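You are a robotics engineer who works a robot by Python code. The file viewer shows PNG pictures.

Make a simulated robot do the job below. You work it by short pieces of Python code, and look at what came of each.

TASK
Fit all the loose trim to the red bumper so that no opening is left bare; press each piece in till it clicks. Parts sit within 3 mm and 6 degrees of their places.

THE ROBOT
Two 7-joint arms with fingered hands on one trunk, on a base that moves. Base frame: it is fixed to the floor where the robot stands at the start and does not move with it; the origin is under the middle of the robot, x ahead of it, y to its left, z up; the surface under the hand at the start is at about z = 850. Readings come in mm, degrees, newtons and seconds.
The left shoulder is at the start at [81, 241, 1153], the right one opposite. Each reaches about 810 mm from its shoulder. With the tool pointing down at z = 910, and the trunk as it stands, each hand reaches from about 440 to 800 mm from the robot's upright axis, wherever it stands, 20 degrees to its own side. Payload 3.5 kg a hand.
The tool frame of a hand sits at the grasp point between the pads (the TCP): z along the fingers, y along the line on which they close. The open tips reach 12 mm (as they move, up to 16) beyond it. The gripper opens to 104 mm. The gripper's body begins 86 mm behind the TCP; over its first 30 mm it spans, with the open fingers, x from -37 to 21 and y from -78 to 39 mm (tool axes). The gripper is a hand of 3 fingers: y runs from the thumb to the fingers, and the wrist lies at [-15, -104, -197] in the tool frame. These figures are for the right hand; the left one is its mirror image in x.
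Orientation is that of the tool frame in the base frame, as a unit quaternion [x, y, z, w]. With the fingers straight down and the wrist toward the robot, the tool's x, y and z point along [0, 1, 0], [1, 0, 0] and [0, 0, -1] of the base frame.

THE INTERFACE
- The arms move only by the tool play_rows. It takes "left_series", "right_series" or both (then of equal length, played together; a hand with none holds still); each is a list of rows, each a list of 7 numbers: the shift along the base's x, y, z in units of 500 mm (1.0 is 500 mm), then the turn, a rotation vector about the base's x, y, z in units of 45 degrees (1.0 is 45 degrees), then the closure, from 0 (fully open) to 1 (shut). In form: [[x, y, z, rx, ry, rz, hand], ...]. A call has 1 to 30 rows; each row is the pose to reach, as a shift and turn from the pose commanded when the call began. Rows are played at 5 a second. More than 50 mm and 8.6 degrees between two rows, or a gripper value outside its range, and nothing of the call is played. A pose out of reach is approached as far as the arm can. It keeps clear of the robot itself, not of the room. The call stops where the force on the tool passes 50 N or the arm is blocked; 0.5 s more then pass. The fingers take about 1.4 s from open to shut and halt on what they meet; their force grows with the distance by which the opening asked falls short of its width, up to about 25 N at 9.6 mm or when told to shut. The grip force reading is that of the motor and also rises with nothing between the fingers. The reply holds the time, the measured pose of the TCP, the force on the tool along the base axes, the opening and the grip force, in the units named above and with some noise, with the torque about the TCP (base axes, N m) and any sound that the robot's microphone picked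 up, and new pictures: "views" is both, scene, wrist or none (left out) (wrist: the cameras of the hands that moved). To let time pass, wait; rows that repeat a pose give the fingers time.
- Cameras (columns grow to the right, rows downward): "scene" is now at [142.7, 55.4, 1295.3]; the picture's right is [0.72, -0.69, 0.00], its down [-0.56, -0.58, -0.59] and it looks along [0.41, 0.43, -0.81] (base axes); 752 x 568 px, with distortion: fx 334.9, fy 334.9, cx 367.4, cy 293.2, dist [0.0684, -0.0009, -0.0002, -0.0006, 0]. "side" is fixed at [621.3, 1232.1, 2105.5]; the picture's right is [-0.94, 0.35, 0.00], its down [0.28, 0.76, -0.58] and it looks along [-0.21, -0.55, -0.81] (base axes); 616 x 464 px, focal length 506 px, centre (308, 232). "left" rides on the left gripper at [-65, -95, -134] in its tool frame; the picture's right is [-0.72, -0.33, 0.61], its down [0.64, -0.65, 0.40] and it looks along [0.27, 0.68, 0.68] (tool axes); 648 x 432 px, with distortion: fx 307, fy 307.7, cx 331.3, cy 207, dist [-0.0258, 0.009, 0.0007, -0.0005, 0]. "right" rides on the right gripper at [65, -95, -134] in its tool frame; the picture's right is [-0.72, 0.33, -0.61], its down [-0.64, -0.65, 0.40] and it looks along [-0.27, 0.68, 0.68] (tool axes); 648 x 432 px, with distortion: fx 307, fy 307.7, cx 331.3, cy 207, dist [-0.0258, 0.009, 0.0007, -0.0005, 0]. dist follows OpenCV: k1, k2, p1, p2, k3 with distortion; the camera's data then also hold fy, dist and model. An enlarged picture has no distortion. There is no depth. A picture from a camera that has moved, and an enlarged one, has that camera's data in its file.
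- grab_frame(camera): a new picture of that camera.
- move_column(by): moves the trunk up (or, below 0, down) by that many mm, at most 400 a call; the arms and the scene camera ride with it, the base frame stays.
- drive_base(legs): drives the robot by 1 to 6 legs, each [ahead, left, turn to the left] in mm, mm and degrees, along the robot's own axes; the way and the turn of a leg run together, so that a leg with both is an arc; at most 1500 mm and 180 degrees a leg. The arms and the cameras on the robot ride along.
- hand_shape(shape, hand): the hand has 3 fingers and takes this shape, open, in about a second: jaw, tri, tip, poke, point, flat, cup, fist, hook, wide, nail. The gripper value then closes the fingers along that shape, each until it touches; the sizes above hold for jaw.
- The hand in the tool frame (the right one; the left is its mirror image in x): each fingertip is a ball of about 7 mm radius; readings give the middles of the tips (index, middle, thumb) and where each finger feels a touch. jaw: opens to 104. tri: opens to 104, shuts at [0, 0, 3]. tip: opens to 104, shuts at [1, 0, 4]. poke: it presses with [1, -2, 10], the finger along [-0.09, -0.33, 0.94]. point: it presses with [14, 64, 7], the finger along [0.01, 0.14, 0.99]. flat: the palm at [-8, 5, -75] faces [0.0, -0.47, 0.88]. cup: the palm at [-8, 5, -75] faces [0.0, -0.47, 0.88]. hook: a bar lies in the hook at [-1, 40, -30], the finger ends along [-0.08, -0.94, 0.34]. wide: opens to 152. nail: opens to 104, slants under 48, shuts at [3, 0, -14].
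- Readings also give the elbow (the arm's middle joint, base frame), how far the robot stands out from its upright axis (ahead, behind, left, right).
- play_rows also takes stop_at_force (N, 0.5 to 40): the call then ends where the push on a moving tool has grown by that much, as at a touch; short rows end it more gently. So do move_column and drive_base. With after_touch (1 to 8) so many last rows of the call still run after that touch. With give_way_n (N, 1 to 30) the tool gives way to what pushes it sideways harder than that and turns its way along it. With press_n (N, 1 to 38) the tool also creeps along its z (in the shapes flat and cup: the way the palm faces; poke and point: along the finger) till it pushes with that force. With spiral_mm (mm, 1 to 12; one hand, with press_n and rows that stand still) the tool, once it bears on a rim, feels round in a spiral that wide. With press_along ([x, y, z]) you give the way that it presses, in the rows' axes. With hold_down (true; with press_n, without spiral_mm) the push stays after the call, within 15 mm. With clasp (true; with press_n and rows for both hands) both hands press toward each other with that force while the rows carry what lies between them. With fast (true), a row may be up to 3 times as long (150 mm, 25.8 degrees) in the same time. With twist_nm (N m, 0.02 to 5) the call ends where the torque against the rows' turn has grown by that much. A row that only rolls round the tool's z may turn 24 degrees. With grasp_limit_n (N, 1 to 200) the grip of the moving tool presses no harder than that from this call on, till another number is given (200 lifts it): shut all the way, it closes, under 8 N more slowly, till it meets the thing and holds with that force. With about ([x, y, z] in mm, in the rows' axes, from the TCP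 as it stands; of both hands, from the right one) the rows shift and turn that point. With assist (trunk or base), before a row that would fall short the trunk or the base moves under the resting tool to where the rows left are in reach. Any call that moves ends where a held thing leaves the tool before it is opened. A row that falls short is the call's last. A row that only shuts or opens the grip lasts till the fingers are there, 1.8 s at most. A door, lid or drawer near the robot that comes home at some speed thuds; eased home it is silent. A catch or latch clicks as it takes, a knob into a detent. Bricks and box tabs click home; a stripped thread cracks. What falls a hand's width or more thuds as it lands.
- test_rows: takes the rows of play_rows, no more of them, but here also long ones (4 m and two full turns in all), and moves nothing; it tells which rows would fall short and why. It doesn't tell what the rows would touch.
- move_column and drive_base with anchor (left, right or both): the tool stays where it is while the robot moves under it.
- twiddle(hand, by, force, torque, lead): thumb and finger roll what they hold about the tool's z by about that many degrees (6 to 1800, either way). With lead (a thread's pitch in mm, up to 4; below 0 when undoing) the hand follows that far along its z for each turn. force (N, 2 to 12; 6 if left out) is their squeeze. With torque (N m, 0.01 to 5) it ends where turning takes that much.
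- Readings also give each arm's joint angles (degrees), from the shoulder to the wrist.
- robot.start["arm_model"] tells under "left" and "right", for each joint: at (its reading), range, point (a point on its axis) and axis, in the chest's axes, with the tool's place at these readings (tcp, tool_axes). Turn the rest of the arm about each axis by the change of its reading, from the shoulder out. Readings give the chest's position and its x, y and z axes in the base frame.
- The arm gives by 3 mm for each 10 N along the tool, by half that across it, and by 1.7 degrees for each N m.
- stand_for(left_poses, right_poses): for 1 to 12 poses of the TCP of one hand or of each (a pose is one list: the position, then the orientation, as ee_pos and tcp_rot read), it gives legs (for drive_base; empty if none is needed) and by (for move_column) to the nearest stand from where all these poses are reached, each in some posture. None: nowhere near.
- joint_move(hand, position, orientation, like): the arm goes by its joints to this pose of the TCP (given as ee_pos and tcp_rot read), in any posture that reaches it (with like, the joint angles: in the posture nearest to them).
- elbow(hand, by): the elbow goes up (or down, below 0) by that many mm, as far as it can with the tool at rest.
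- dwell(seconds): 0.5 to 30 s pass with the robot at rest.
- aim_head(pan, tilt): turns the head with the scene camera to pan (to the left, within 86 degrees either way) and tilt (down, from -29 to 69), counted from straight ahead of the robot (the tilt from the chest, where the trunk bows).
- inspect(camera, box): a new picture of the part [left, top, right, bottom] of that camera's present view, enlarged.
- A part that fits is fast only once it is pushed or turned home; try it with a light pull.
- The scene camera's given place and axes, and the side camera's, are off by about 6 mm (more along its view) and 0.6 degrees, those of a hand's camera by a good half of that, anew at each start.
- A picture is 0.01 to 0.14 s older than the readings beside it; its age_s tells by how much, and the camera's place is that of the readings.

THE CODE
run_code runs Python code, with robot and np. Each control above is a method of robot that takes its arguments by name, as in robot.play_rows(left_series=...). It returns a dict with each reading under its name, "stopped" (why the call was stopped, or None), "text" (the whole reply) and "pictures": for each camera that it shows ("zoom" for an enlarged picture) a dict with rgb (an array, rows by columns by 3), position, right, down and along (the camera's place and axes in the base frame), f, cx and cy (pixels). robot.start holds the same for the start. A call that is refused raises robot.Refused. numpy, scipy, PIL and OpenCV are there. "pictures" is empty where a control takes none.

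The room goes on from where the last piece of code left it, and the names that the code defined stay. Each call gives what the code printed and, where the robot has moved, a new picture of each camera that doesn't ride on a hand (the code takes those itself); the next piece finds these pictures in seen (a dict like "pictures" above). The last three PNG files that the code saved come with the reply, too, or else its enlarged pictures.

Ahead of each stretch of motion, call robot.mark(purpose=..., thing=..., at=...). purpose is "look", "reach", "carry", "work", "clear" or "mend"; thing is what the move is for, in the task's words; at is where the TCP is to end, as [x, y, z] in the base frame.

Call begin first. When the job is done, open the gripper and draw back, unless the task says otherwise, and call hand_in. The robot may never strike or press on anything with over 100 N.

Request:
begin()

```text
The code runs in /workdir/runs/start0.
clock: 0.0
left_ee_pos: [325.9, 464.4, 1202.0]
left_tcp_rot: [0.707, 0.707, -0.001, 0.0]
left_contact_force: [-0.4, -0.3, -0.2]
left_moment: [0.01, -0.03, -0.02]
left_grip_width: 103.8
left_gripper_force: 0.1
left_shape: jaw
left_fingertips: [[-5.7, 57.3, 2.9], [10.8, 59.3, 4.2], [0.9, -58.6, 2.0]]
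left_joint angles: [19.7, 85.5, 52.6, 112.6, 96.3, -114.9, 21.1]
left_elbow: [99.2, 543.7, 1155.8]
right_ee_pos: [512.1, 67.4, 1206.4]
right_tcp_rot: [0.707, 0.707, 0.0, 0.0]
right_contact_force: [0.0, -0.4, -0.2]
right_moment: [0.0, 0.0, 0.03]
right_grip_width: 103.5
right_gripper_force: 0.1
right_shape: jaw
right_fingertips: [[6.1, 58.2, 3.6], [-11.3, 58.5, 4.0], [0.0, -59.4, 2.0]]
right_joint angles: [114.1, -9.1, -54.7, 70.7, 52.4, -115.2, 63.8]
right_elbow: [364.2, -172.6, 1242.0]
trunk travel left (down, up): [-250.0, 504.0]
robot x, y, heading: [1.0, -0.6, -0.1]
stands out: [589.0, 240.0, 603.0, 301.0]
chest position: [61.2, -0.3, 1155.6]
chest axes: [[0.9853, 0.0, -0.1709], [0.0, 1.0, 0.0], [0.1709, 0.0, 0.9853]]
head pan, tilt: [46.1, 53.7]
at 0 s; pictures: scene, side
```

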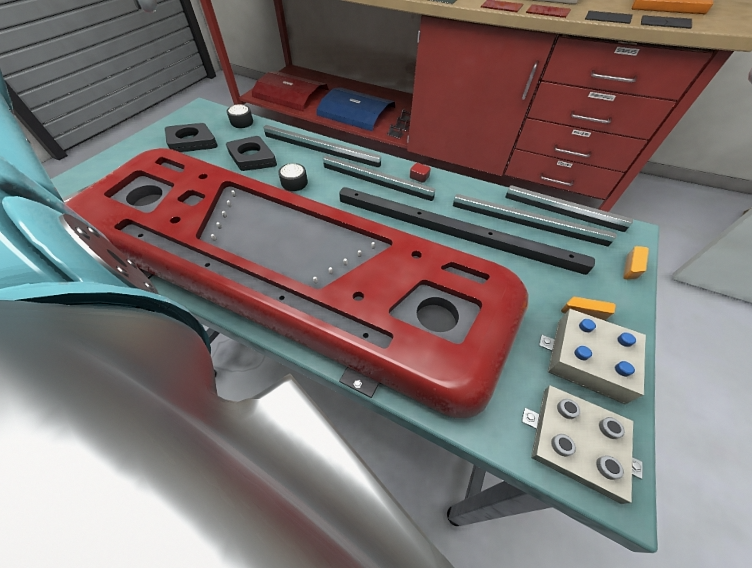

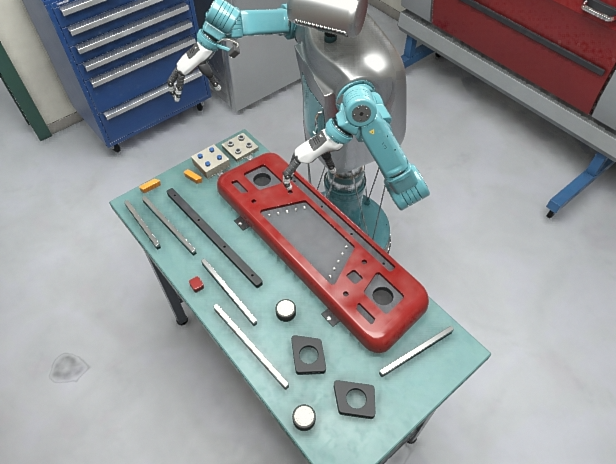

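```python
import numpy as np, cv2, json
from PIL import Image
print(robot.start.keys())
for k,v in robot.start['pictures'].items():
    print(k,{a:(b if a!='rgb' else b.shape) for a,b in v.items()})
print(robot.start['arm_model'])
def save(p,name):
    Image.fromarray(np.asarray(p['rgb']).astype(np.uint8)).save(name)
r=robot.inspect(camera='scene',box=[50,90,350,316]); save(r['pictures']['zoom'],'a.png'); print({a:(b if a!='rgb' else b.shape) for a,b in r['pictures']['zoom'].items()})
r=robot.inspect(camera='scene',box=[250,120,550,346]); save(r['pictures']['zoom'],'b.png')
r=robot.inspect(camera='scene',box=[400,220,750,520]); save(r['pictures']['zoom'],'c.png')
```

```text
dict_keys(['stopped', 'text', 'clock', 'left_ee_pos', 'left_tcp_rot', 'left_contact_force', 'left_moment', 'left_grip_width', 'left_gripper_force', 'left_shape', 'left_fingertips', 'left_joint angles', 'left_elbow', 'right_ee_pos', 'right_tcp_rot', 'right_contact_force', 'right_moment', 'right_grip_width', 'right_gripper_force', 'right_shape', 'right_fingertips', 'right_joint angles', 'right_elbow', 'trunk travel left (down, up)', 'robot x, y, heading', 'stands out', 'chest position', 'chest axes', 'head pan, tilt', 'pictures', 'arm_model'])
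scene {'position': array([ 142.7,   55.4, 1295.3]), 'right': array([ 0.7203, -0.6937,  0.    ]), 'down': array([-0.5589, -0.5803, -0.5923]), 'along': array([ 0.4109,  0.4266, -0.8057]), 'f': 334.9, 'cx': 367.4, 'cy': 293.2, 'fy': 334.9, 'dist': array([ 0.0684, -0.0009, -0.0002, -0.0006,  0.    ]), 'model': 'radial', 'age_s': 0.024, 'rgb': (568, 752, 3)}
right {'position': array([ 416.2,  134.8, 1342.3]), 'right': array([ 0.3264, -0.718 ,  0.6148]), 'down': array([-0.6528, -0.6416, -0.4027]), 'along': array([ 0.6836, -0.2699, -0.6781]), 'f': 307.0, 'cx': 331.3, 'cy': 207.0, 'fy': 307.7, 'dist': array([-0.0258,  0.009 ,  0.0007, -0.0005,  0.    ]), 'model': 'radial', 'age_s': 0.035, 'rgb': (432, 648, 3)}
left {'position': array([ 230.6,  399.9, 1335.1]), 'right': array([-0.3263, -0.719 , -0.6137]), 'down': array([-0.6517,  0.6414, -0.405 ]), 'along': array([ 0.6848,  0.2678, -0.6778]), 'f': 307.0, 'cx': 331.3, 'cy': 207.0, 'fy': 307.7, 'dist': array([-0.0258,  0.009 ,  0.0007, -0.0005,  0.    ]), 'model': 'radial', 'age_s': 0.032, 'rgb': (432, 648, 3)}
side {'position': array([ 621.3, 1232.1, 2105.5]), 'right': array([-0.9364,  0.351 ,  0.    ]), 'down': array([ 0.2847,  0.7596, -0.5847]), 'along': array([-0.2052, -0.5475, -0.8112]), 'f': 505.7, 'cx': 308.0, 'cy': 232.0, 'age_s': 0.047, 'rgb': (464, 616, 3)}
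{'left': {'at': [19.69, 85.51, 52.59, 112.61, 96.33, -114.92, 21.05], 'range': [[-66.0, 170.0], [-23.0, 147.0], [-147.0, 147.0], [2.0, 144.0], [-164.0, 164.0], [-115.0, 115.0], [-172.0, 172.0]], 'point': [[20.0, 173.5, 0.0], [20.0, 240.5, 0.0], [22.4, 330.7, -6.7], [36.7, 543.0, 5.1], [65.0, 541.1, 94.3], [116.4, 479.4, 265.7], [156.5, 479.4, 228.1]], 'axis': [[0.0, -1.0, 0.0], [0.9415, 0.0, 0.3369], [-0.0264, -0.9969, 0.0737], [0.9519, -0.0476, -0.3026], [-0.2716, 0.3258, -0.9056], [-0.2458, -0.9332, -0.262], [-0.7294, 0.0001, 0.684]], 'slides': [False, False, False, False, False, False, False], 'tcp': [253.0, 464.3, 89.2], 'tool_axes': [[0.0001, 1.0, 0.0], [0.9853, -0.0001, 0.1709], [0.1709, 0.0, -0.9853]]}, 'right': {'at': [114.12, -9.08, -54.66, 70.74, 52.39, -115.16, 63.84], 'range': [[-66.0, 170.0], [-23.0, 147.0], [-147.0, 147.0], [2.0, 144.0], [-164.0, 164.0], [-115.0, 115.0], [-172.0, 172.0]], 'point': [[20.0, -173.5, 0.0], [20.0, -240.5, 0.0], [101.5, -226.2, 36.5], [281.6, -169.8, 135.4], [306.2, -100.7, 193.6], [299.2, 53.1, 303.8], [339.3, 53.1, 266.2]], 'axis': [[0.0, -1.0, 0.0], [0.4087, 0.0, -0.9127], [0.9012, 0.1579, 0.4035], [-0.25, -0.5712, 0.7818], [-0.0368, 0.8125, 0.5819], [0.6139, -0.4411, 0.6547], [0.7293, -0.0004, -0.6842]], 'slides': [False, False, False, False, False, False, False], 'tcp': [435.8, 68.1, 127.3], 'tool_axes': [[0.0005, 1.0, -0.0001], [0.9853, -0.0004, 0.1707], [0.1707, -0.0002, -0.9853]]}}
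{'position': array([ 142.7,   55.4, 1295.3]), 'right': array([ 0.7203, -0.6937,  0.    ]), 'down': array([-0.5589, -0.5803, -0.5923]), 'along': array([ 0.4109,  0.4266, -0.8057]), 'f': 858.9, 'cx': 782.9, 'cy': 508.5, 'age_s': 0.024, 'rgb': (567, 752, 3)}
at 0 s; pictures: a.png, b.png, c.png
```

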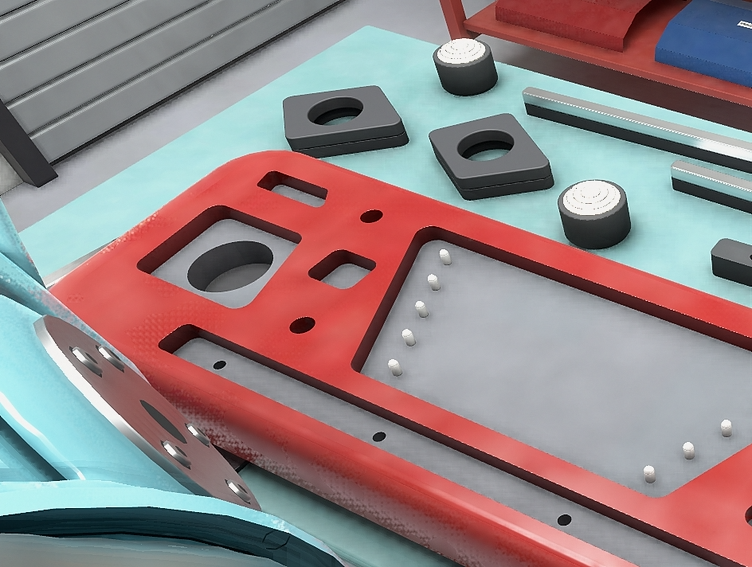

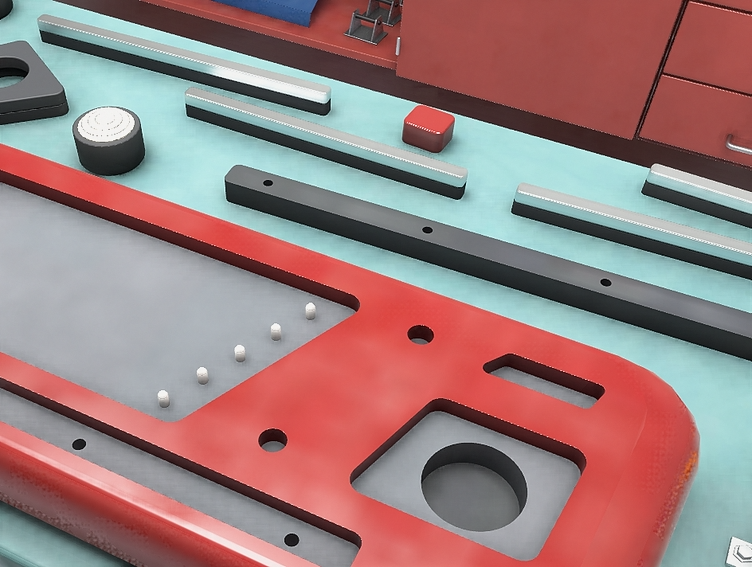

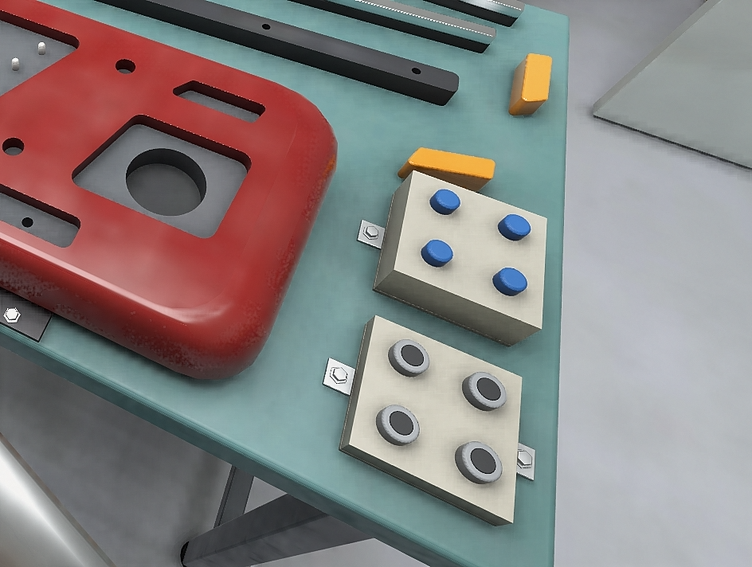

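```python
r=robot.inspect(camera='side',box=[100,120,300,270]); save(r['pictures']['zoom'],'a.png')
r=robot.inspect(camera='side',box=[220,170,440,336]); save(r['pictures']['zoom'],'b.png')
r=robot.inspect(camera='side',box=[250,270,500,460]); save(r['pictures']['zoom'],'c.png')
```

```text
at 0 s; pictures: a.png, b.png, c.png
```

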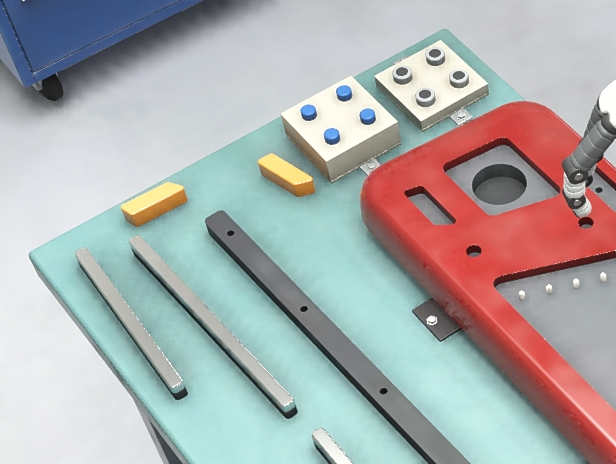

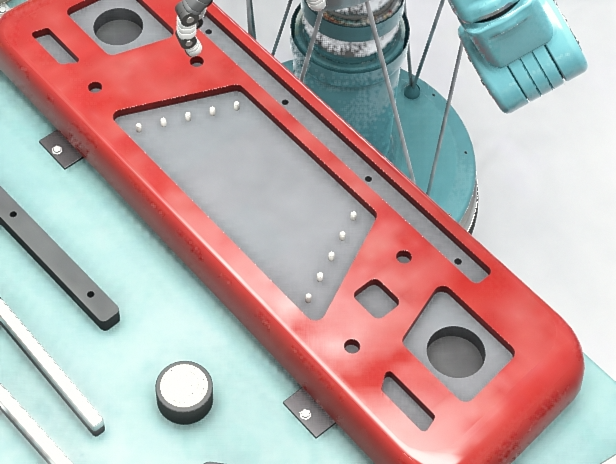

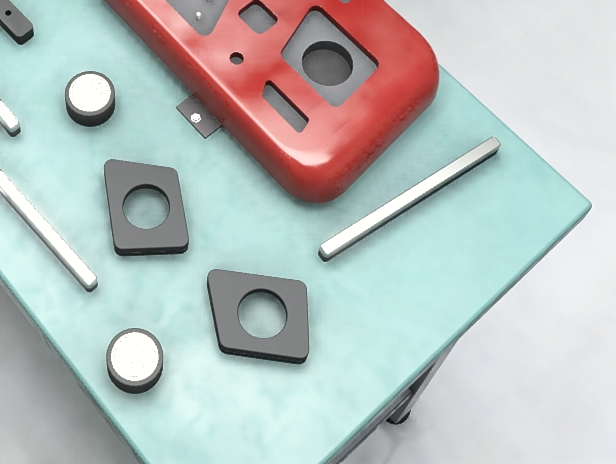

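```python
L0=robot.grab_frame(camera='left')['pictures']['left']; R0=robot.grab_frame(camera='right')['pictures']['right']
S0=robot.grab_frame(camera='scene')['pictures']['scene']
save(L0,'a.png'); save(R0,'b.png')
```

```text
at 0 s; pictures: a.png, b.png
```

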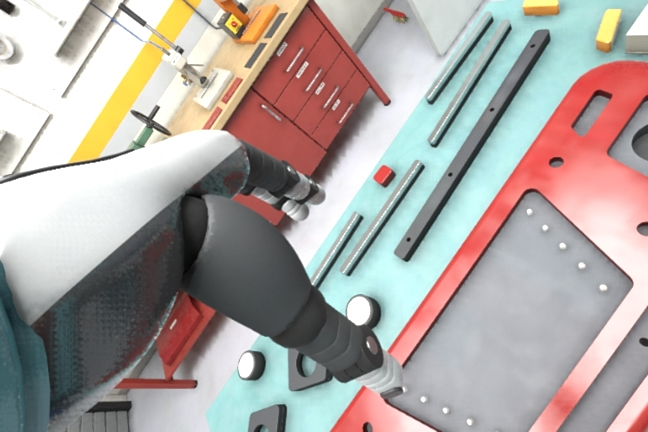

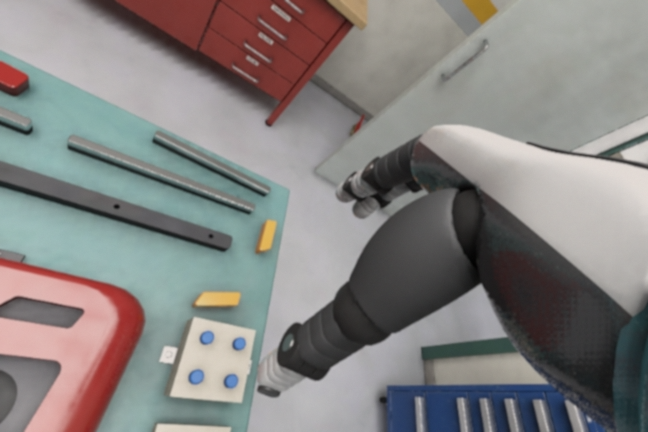

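```python
from scipy.spatial.transform import Rotation as Rot
from scipy.optimize import least_squares
def camR(p): return np.array([p['right'],p['down'],p['along']],float)
def proj(p,X):
    X=np.asarray(X,float); sh=X.shape
    c=(X.reshape(-1,3)-np.asarray(p['position']))@camR(p).T
    x=c[:,0]/c[:,2]; y=c[:,1]/c[:,2]
    if 'dist' in p and p['dist'] is not None:
        k1,k2,p1,p2,k3=p['dist']; r2=x*x+y*y; rad=1+k1*r2+k2*r2**2+k3*r2**3
        x,y=x*rad+2*p1*x*y+p2*(r2+2*x*x), y*rad+p1*(r2+2*y*y)+2*p2*x*y
    u=p['f']*x+p['cx']; v=p.get('fy',p['f'])*y+p['cy']
    u[c[:,2]<=0]=-1e4
    return np.stack([u,v],-1).reshape(sh[:-1]+(2,))
def ray(p,uv):
    K=np.array([[p['f'],0,p['cx']],[0,p.get('fy',p['f']),p['cy']],[0,0,1]])
    d=np.asarray(p['dist'],float) if 'dist' in p else np.zeros(5)
    n=cv2.undistortPointsIter(np.array(uv,float).reshape(-1,1,2),K,d,None,None,(3,50,1e-9)).reshape(-1,2)
    r=np.c_[n,np.ones(len(n))]@camR(p)
    r/=np.linalg.norm(r,axis=1)[:,None]
    return r[0] if np.ndim(uv)==1 else r
def hit(p,uv,z):
    r=ray(p,uv); o=np.asarray(p['position'])
    return o+r*((z-o[2])/r[...,2])[...,None]
def tri(obs):
    A=np.zeros((3,3));b=np.zeros(3)
    for p,uv in obs:
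        r=ray(p,uv);M=np.eye(3)-np.outer(r,r);A+=M;b+=M@np.asarray(p['position'])
    X=np.linalg.solve(A,b)
    return X,[np.round(proj(p,X)-uv,1) for p,uv in obs]
def ortho(p,z,x0,x1,y0,y1,s=1.0,grid=50):
    # image up = +x, image left = +y
    xs=x1-(np.arange(int((x1-x0)*s))+0.5)/s; ys=y1-(np.arange(int((y1-y0)*s))+0.5)/s
    X,Y=np.meshgrid(xs,ys,indexing='ij'); P=np.stack([X,Y,np.full_like(X,z)],-1)
    uv=proj(p,P).astype(np.float32)
    im=cv2.remap(np.asarray(p['rgb']).astype(np.uint8),uv[...,0],uv[...,1],cv2.INTER_CUBIC)
    if grid:
        for x in range(int(np.ceil(x0/grid))*grid,int(x1)+1,grid):
            r=int(round((x1-x)*s)); cv2.line(im,(0,r),(8,r),(255,255,0),1); cv2.putText(im,str(x),(10,r+4),0,0.35,(255,255,0),1)
            for y in range(int(np.ceil(y0/grid))*grid,int(y1)+1,grid):
                c=int(round((y1-y)*s)); cv2.drawMarker(im,(c,r),(255,255,0),cv2.MARKER_CROSS,5,1)
        for y in range(int(np.ceil(y0/grid))*grid,int(y1)+1,grid):
            c=int(round((y1-y)*s)); cv2.putText(im,str(y),(c-10,12),0,0.35,(255,255,0),1)
    return im
SD0=robot.grab_frame(camera='side')['pictures']['side']
Image.fromarray(ortho(S0,850,100,1000,-200,1200,0.8,100)).save('a.png')
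Image.fromarray(ortho(SD0,850,100,1000,-200,1200,0.8,100)).save('b.png')
print(tri([(S0,(358,384)),(SD0,(0,0))])[0])
print('blue',tri([(S0,(588,324)),(R0,(207,337)),(SD0,(100+332/3.08,120+134/3.08))]))
print('cap',tri([(S0,(420,169)),(L0,(383,173)),(SD0,(196,282))]))
print('hole',tri([(S0,(417,254)),(L0,(556,162)),(SD0,(254,201))]))
```

```text
[ 495.16196837   67.49975943 1450.10959138]
blue (array([528.07134544,  28.27764695, 887.22242958]), [array([-6.5, -0.4]), array([1.4, 1.9]), array([-1.5, -0.9])])
cap (array([669.42351942, 445.75241368, 868.92598221]), [array([-2. , -0.9]), array([1.9, 0.9]), array([-2. , -0.5])])
hole (array([438.23722072, 259.53243359, 917.05050655]), [array([-3. ,  0.2]), array([1.5, 1.2]), array([-2. , -0.6])])
at 0 s; pictures: a.png, b.png
```

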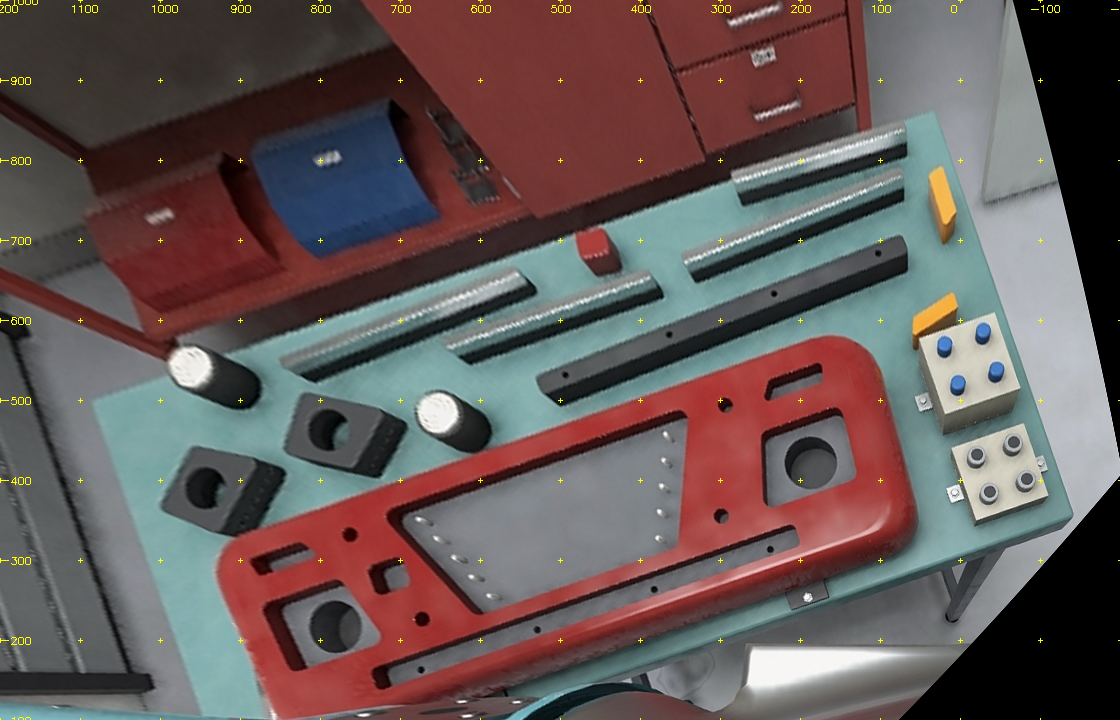

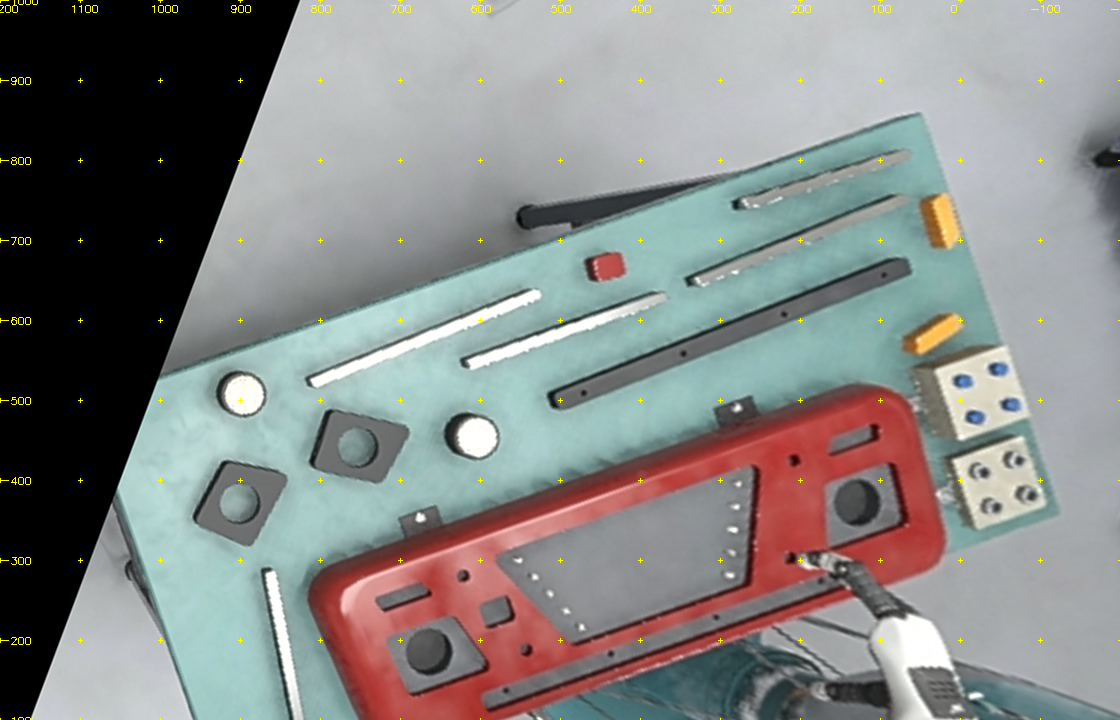

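```python
import time,pickle
SIZE={'scene':(752,568),'side':(616,464),'left':(648,432),'right':(648,432)}
def zoom(cam,box):
    return robot.inspect(camera=cam,box=[int(round(b)) for b in box])['pictures']['zoom']
def tiles(cam,box,k=4.0,ov=0.88):
    W,H=SIZE[cam]; w,h=W/k,H/k
    l,t,r,b=box; l=max(l,0);t=max(t,0);r=min(r,W);b=min(b,H)
    nx=max(1,int(np.ceil((r-l-w)/(w*ov)))+1); ny=max(1,int(np.ceil((b-t-h)/(h*ov)))+1)
    out=[]
    for y in np.linspace(min(t,H-h),max(min(t,H-h),b-h),ny):
        for x in np.linspace(min(l,W-w),max(min(l,W-w),r-w),nx):
            out.append(zoom(cam,[x,y,x+w,y+h]))
    return out
t=time.time()
TS0=tiles('scene',[40,90,680,520],5); print(len(TS0),time.time()-t)
TD0=tiles('side',[105,120,500,440],6); print(len(TD0),time.time()-t)
for p in TS0[:3]: print({a:(b if a!='rgb' else b.shape) for a,b in p.items()})
print(robot.grab_frame(camera='side')['text'])
```

```text
25 35.67343068122864
25 51.625903367996216
{'position': array([ 142.7,   55.4, 1295.3]), 'right': array([ 0.7203, -0.6937,  0.    ]), 'down': array([-0.5589, -0.5803, -0.5923]), 'along': array([ 0.4109,  0.4266, -0.8057]), 'f': 1708.1, 'cx': 1595.3, 'cy': 994.9, 'age_s': 0.024, 'rgb': (567, 752, 3)}
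{'position': array([ 142.7,   55.4, 1295.3]), 'right': array([ 0.7203, -0.6937,  0.    ]), 'down': array([-0.5589, -0.5803, -0.5923]), 'along': array([ 0.4109,  0.4266, -0.8057]), 'f': 1705.6, 'cx': 1018.5, 'cy': 1008.3, 'age_s': 0.024, 'rgb': (567, 752, 3)}
{'position': array([ 142.7,   55.4, 1295.3]), 'right': array([ 0.7203, -0.6937,  0.    ]), 'down': array([-0.5589, -0.5803, -0.5923]), 'along': array([ 0.4109,  0.4266, -0.8057]), 'f': 1693.4, 'cx': 412.5, 'cy': 1008.6, 'age_s': 0.024, 'rgb': (567, 752, 3)}
taken
at 0 s; pictures: 059_zoom.png, 060_zoom.png, 061_zoom.png
```

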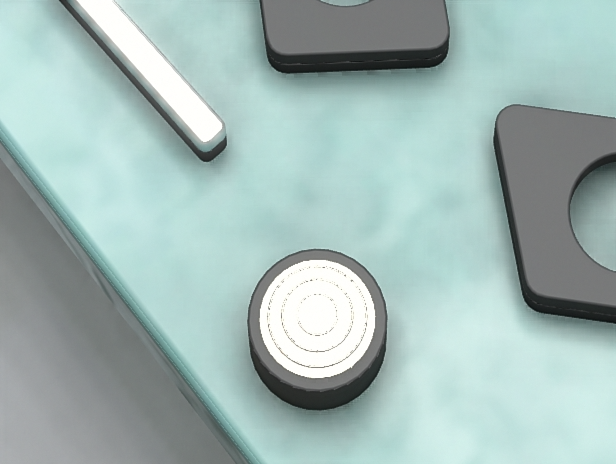

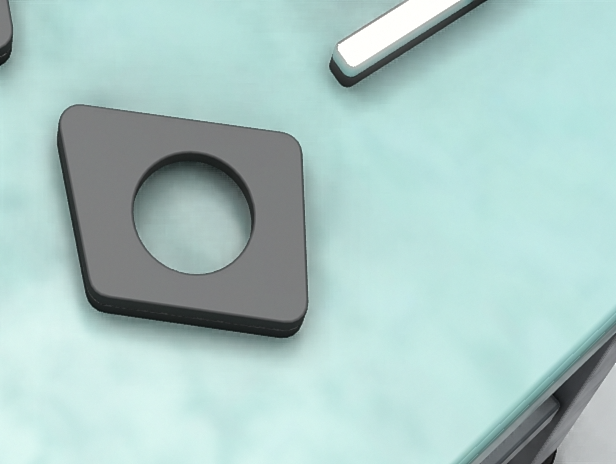

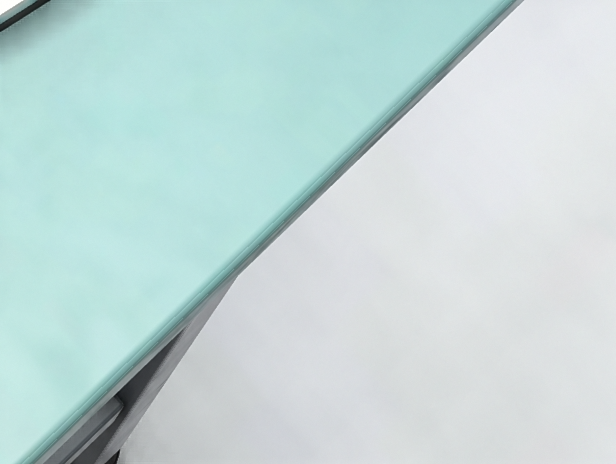

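```python
TL0=tiles('left',[200,0,648,432],4); TR0=tiles('right',[0,50,330,432],4)
def merge(T,f=None):
    f=f or float(np.median([p['f'] for p in T]))
    ext=np.array([[(-p['cx'])/p['f'],(-p['cy'])/p['f'],(p['rgb'].shape[1]-1-p['cx'])/p['f'],(p['rgb'].shape[0]-1-p['cy'])/p['f']] for p in T])
    x0,y0=ext[:,0].min(),ext[:,1].min();x1,y1=ext[:,2].max(),ext[:,3].max()
    W=int((x1-x0)*f)+1;H=int((y1-y0)*f)+1;cx=-x0*f;cy=-y0*f
    acc=np.zeros((H,W,3),np.float32);ws=np.zeros((H,W),np.float32)
    for p in T:
        h,w=p['rgb'].shape[:2]; s=f/p['f']
        M=np.array([[s,0,cx-s*p['cx']],[0,s,cy-s*p['cy']]])
        wy=np.minimum(np.arange(h),np.arange(h)[::-1]).clip(0,30);wx=np.minimum(np.arange(w),np.arange(w)[::-1]).clip(0,30)
        wt=(np.outer(wy,wx)/900.).astype(np.float32)
        im=cv2.warpAffine(np.asarray(p['rgb']).astype(np.float32),M,(W,H),flags=cv2.INTER_CUBIC,borderMode=cv2.BORDER_REPLICATE)
        wt=cv2.warpAffine(wt,M,(W,H))
        acc+=im*wt[...,None];ws+=wt
    q={k:np.array(T[0][k]) for k in('position','right','down','along')}
    q.update(f=f,cx=cx,cy=cy,rgb=(acc/np.maximum(ws,1e-6)[...,None]).clip(0,255).astype(np.uint8))
    return q
MS0,MD0,ML0,MR0=[merge(T) for T in (TS0,TD0,TL0,TR0)]
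for m in (MS0,MD0,ML0,MR0): print(m['rgb'].shape,m['f'])
pickle.dump((MS0,MD0,ML0,MR0),open('m0.pkl','wb'))
# table frame: a to the right along the bumper, b away from the robot
TH=np.radians(19.0)
def ab2xy(a,b,th=None):
    th=TH if th is None else th
    a=np.asarray(a,float);b=np.asarray(b,float)
    return np.stack([b*np.cos(th)+a*np.sin(th), b*np.sin(th)-a*np.cos(th)],-1)
def xy2ab(P,th=None):
    th=TH if th is None else th
    P=np.asarray(P,float)
    return np.stack([P[...,0]*np.sin(th)-P[...,1]*np.cos(th),P[...,0]*np.cos(th)+P[...,1]*np.sin(th)],-1)
def W3(a,b,z): 
    xy=ab2xy(a,b); return np.concatenate([xy,np.broadcast_to(np.asarray(z,float),xy.shape[:-1])[...,None]],-1)
def T3(P):
    P=np.asarray(P,float); return np.concatenate([xy2ab(P),P[...,2:3]],-1)
def orth(p,z,a0,a1,b0,b1,s=1.0,grid=50,gain=1.0):
    as_=a0+(np.arange(int((a1-a0)*s))+0.5)/s; bs=b1-(np.arange(int((b1-b0)*s))+0.5)/s
    B,A=np.meshgrid(bs,as_,indexing='ij')
    uv=proj(p,W3(A,B,z)).astype(np.float32)
    src=np.asarray(p['rgb']).astype(np.uint8)
    im=cv2.remap(src,uv[...,0],uv[...,1],cv2.INTER_CUBIC)
    if gain!=1: im=(255*(im/255.)**(1/gain)).astype(np.uint8)
    if grid:
        for b in range(int(np.ceil(b0/grid))*grid,int(b1)+1,grid):
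            r=int(round((b1-b)*s-.5)); cv2.putText(im,str(b),(2,r+4),0,0.38,(255,255,0),1)
            for a in range(int(np.ceil(a0/grid))*grid,int(a1)+1,grid):
                c=int(round((a-a0)*s-.5)); cv2.drawMarker(im,(c,r),(255,255,0),cv2.MARKER_CROSS,5,1)
        for a in range(int(np.ceil(a0/grid))*grid,int(a1)+1,grid):
            c=int(round((a-a0)*s)); cv2.putText(im,str(a),(c-12,12),0,0.38,(255,255,0),1)
    return im
def show(im,n='a.png'): Image.fromarray(im).save(n)
show(orth(MS0,915,-850,280,260,860,1.3),'a.png')
show(orth(MD0,915,-850,280,260,860,1.3),'b.png')
show(orth(ML0,915,-850,280,260,860,1.3),'c.png')
```

```text
(2138, 3137, 3) 1699.6
(1917, 2365, 3) 3024.2
(1735, 1797, 3) 1208.9
(1525, 1316, 3) 1202.6999999999998
at 0 s; pictures: a.png, b.png, c.png
```

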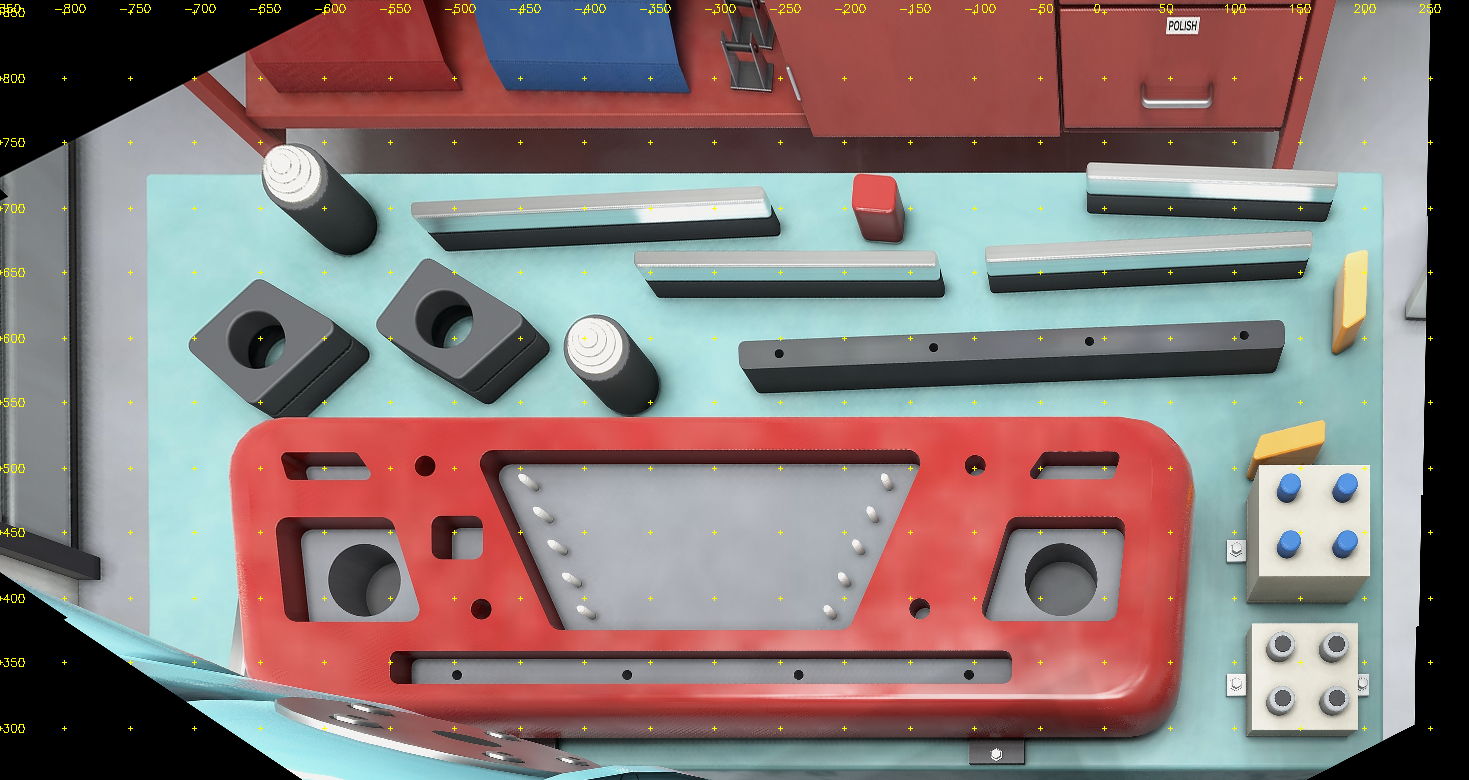

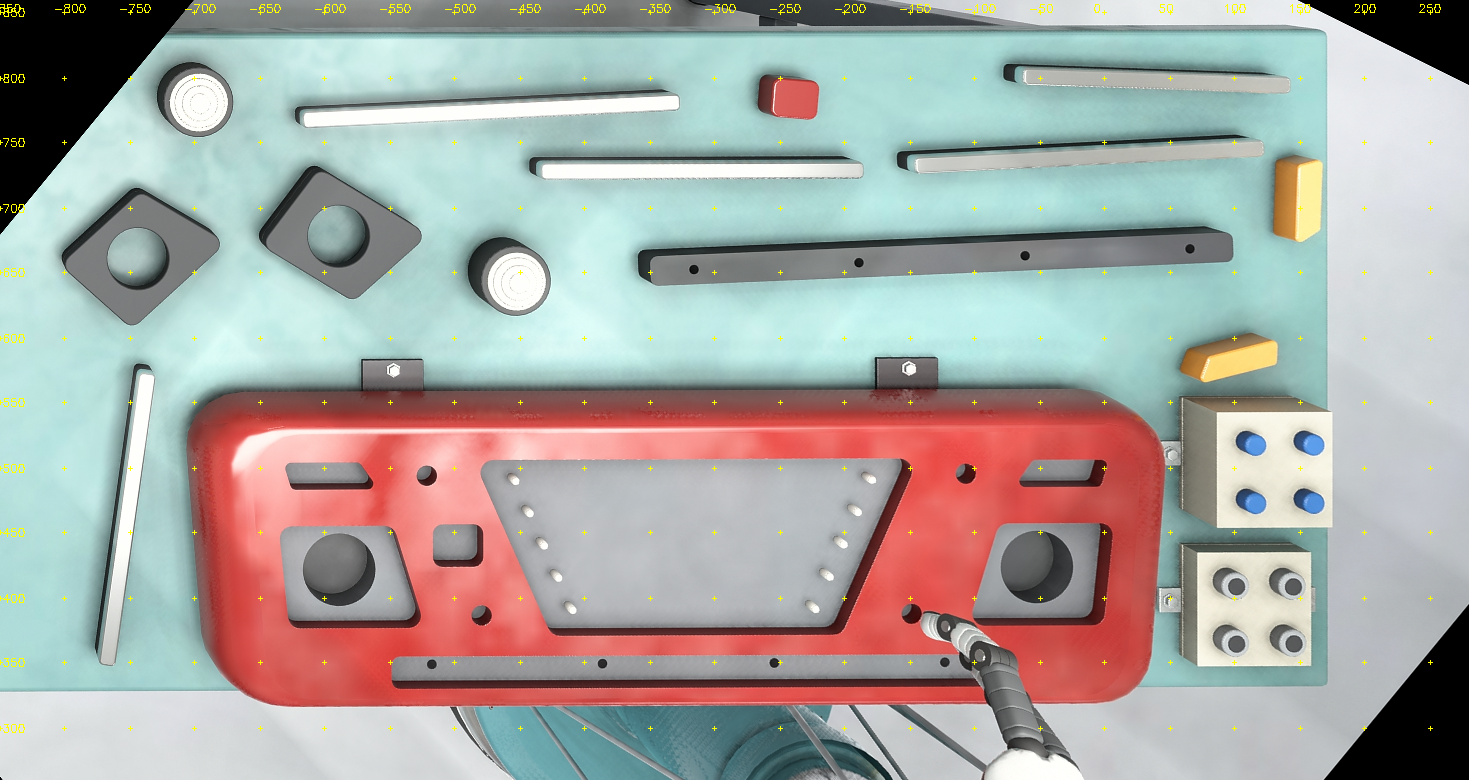

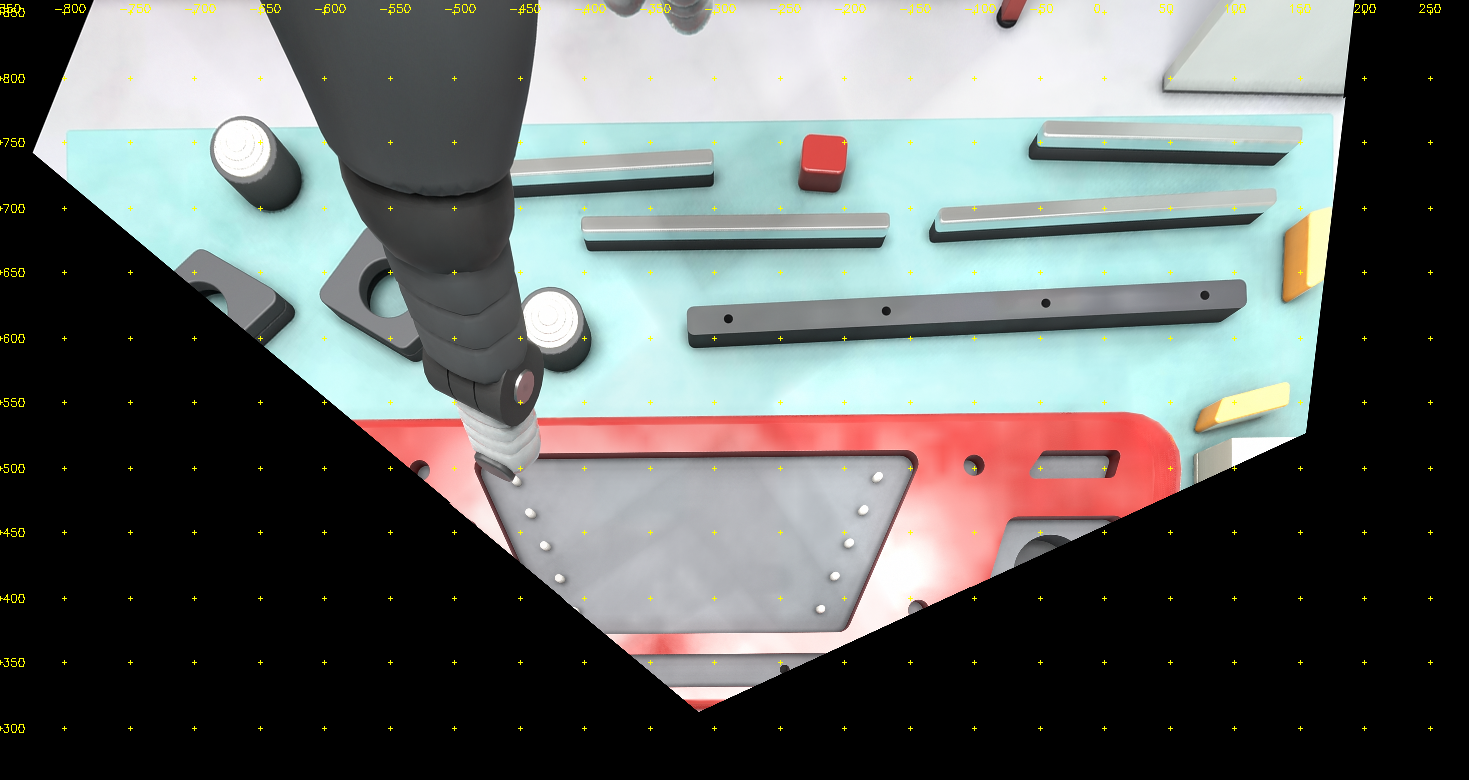

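```python
def crop(p,X,half=150,k=2.0,gain=1.0,ticks=True):
    u,v=proj(p,np.asarray(X,float)); hx,hy=(half,half) if np.isscalar(half) else half
    u0,v0=int(u-hx),int(v-hy)
    M=np.array([[k,0,-k*u0],[0,k,-k*v0]],float)
    im=cv2.warpAffine(np.asarray(p['rgb']).astype(np.uint8),M,(int(2*hx*k),int(2*hy*k)),flags=cv2.INTER_CUBIC)
    if gain!=1: im=(255*(im/255.)**(1/gain)).astype(np.uint8)
    q=dict(p); q.update(rgb=im,f=p['f']*k,cx=k*(p['cx']-u0),cy=k*(p['cy']-v0))
    if 'fy' in p: q['fy']=p['fy']*k
    return q
show(crop(MS0,W3(170,450,880),(330,430),1.4)['rgb'],'a.png')
show(crop(MD0,W3(140,520,880),(330,230),2)['rgb'],'b.png')
show(crop(MR0,W3(140,560,880),(330,430),1.4)['rgb'],'c.png')
```

```text
at 0 s; pictures: a.png, b.png, c.png
```

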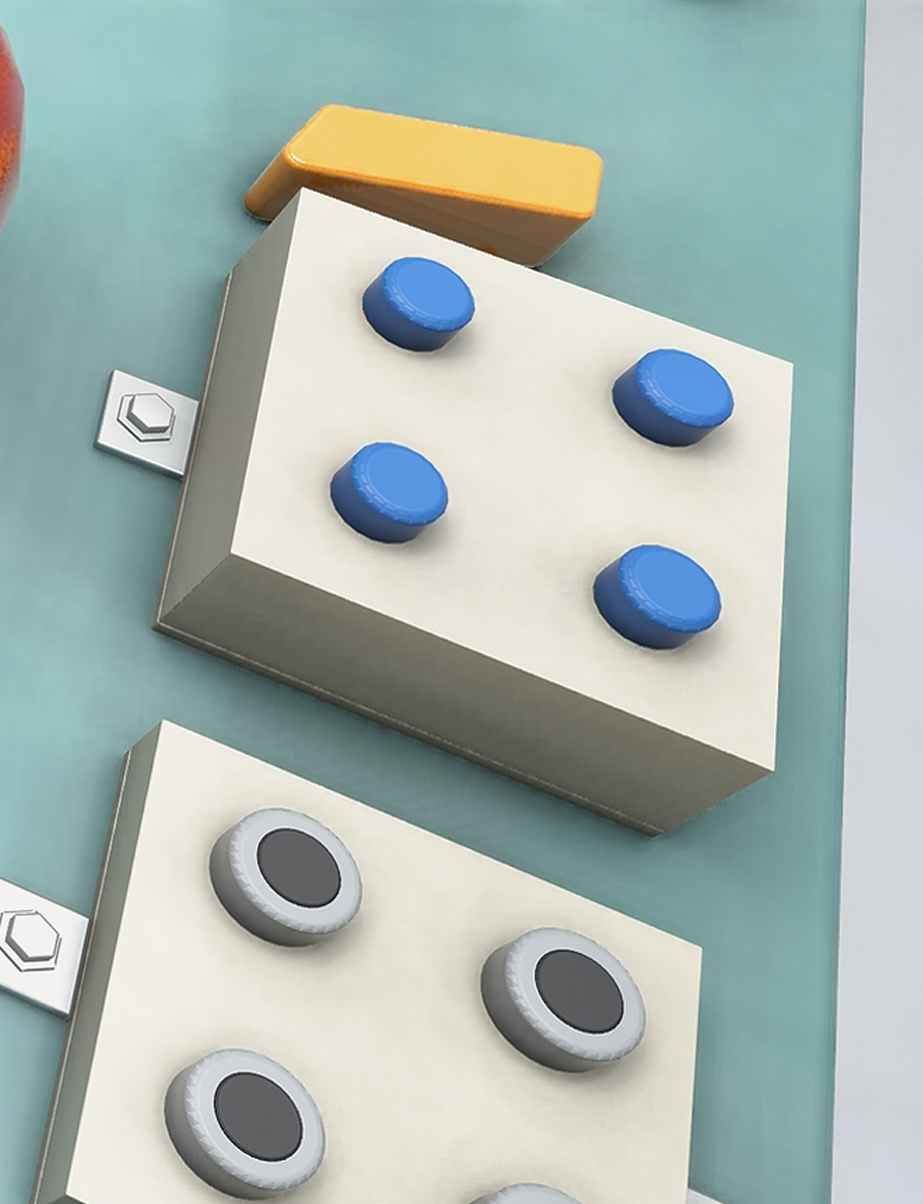

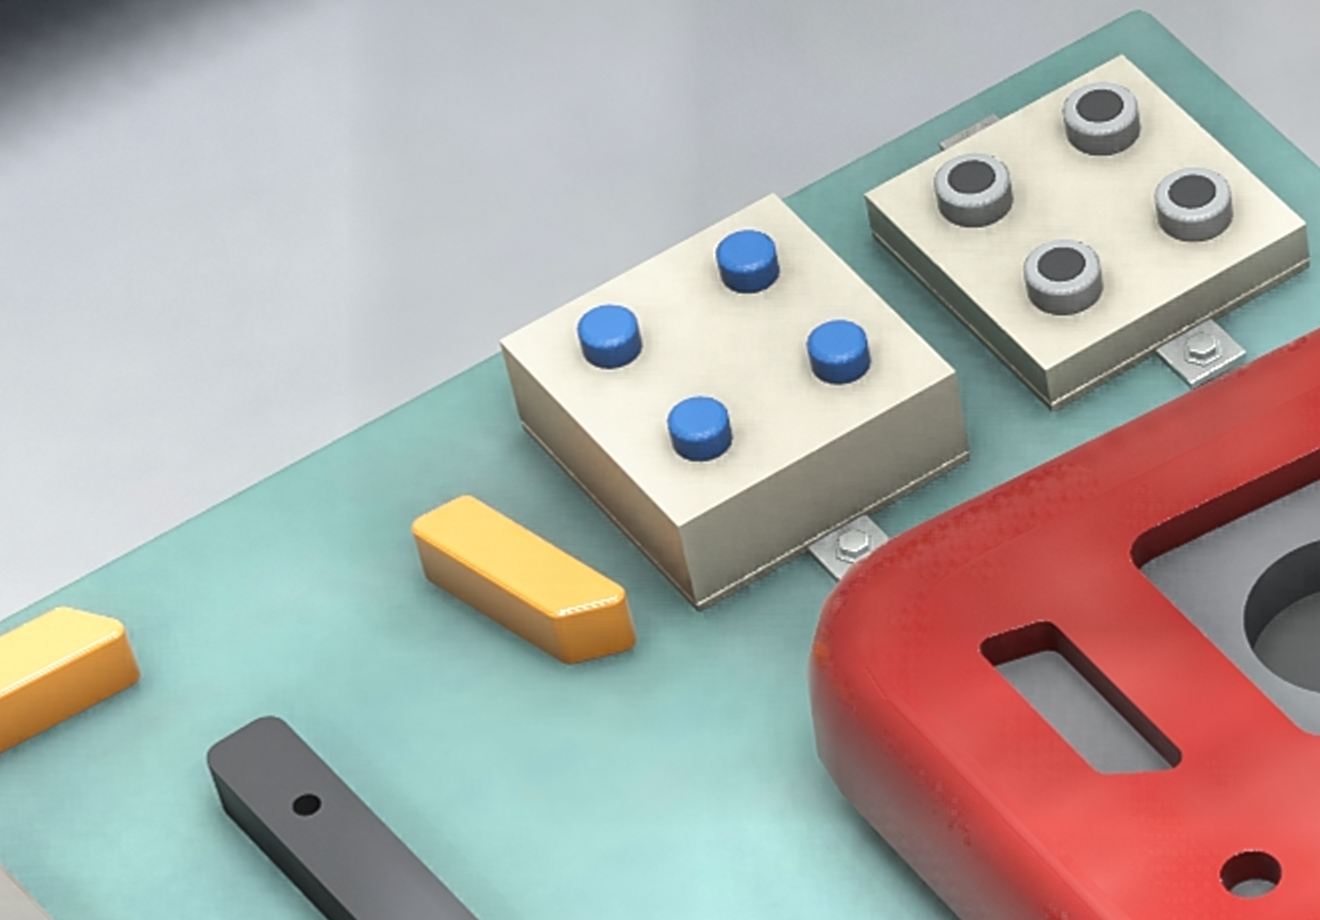

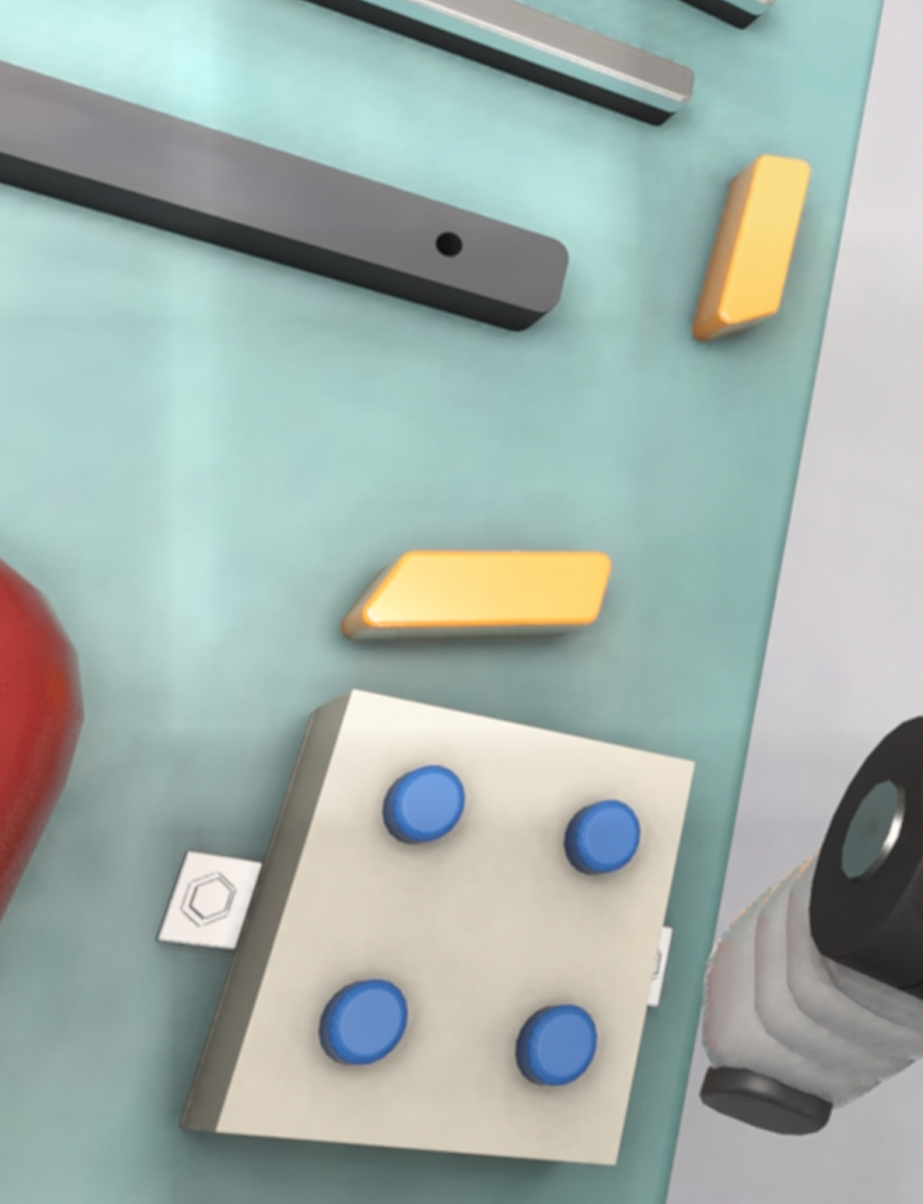

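```python
show(orth(MR0,915,-850,280,260,860,1.3),'a.png')
show(crop(MS0,W3(-520,450,905),(420,300),1.7)['rgb'],'b.png')
show(crop(MS0,W3(-560,680,870),(420,250),1.7)['rgb'],'c.png')
```

```text
at 0 s; pictures: a.png, b.png, c.png
```

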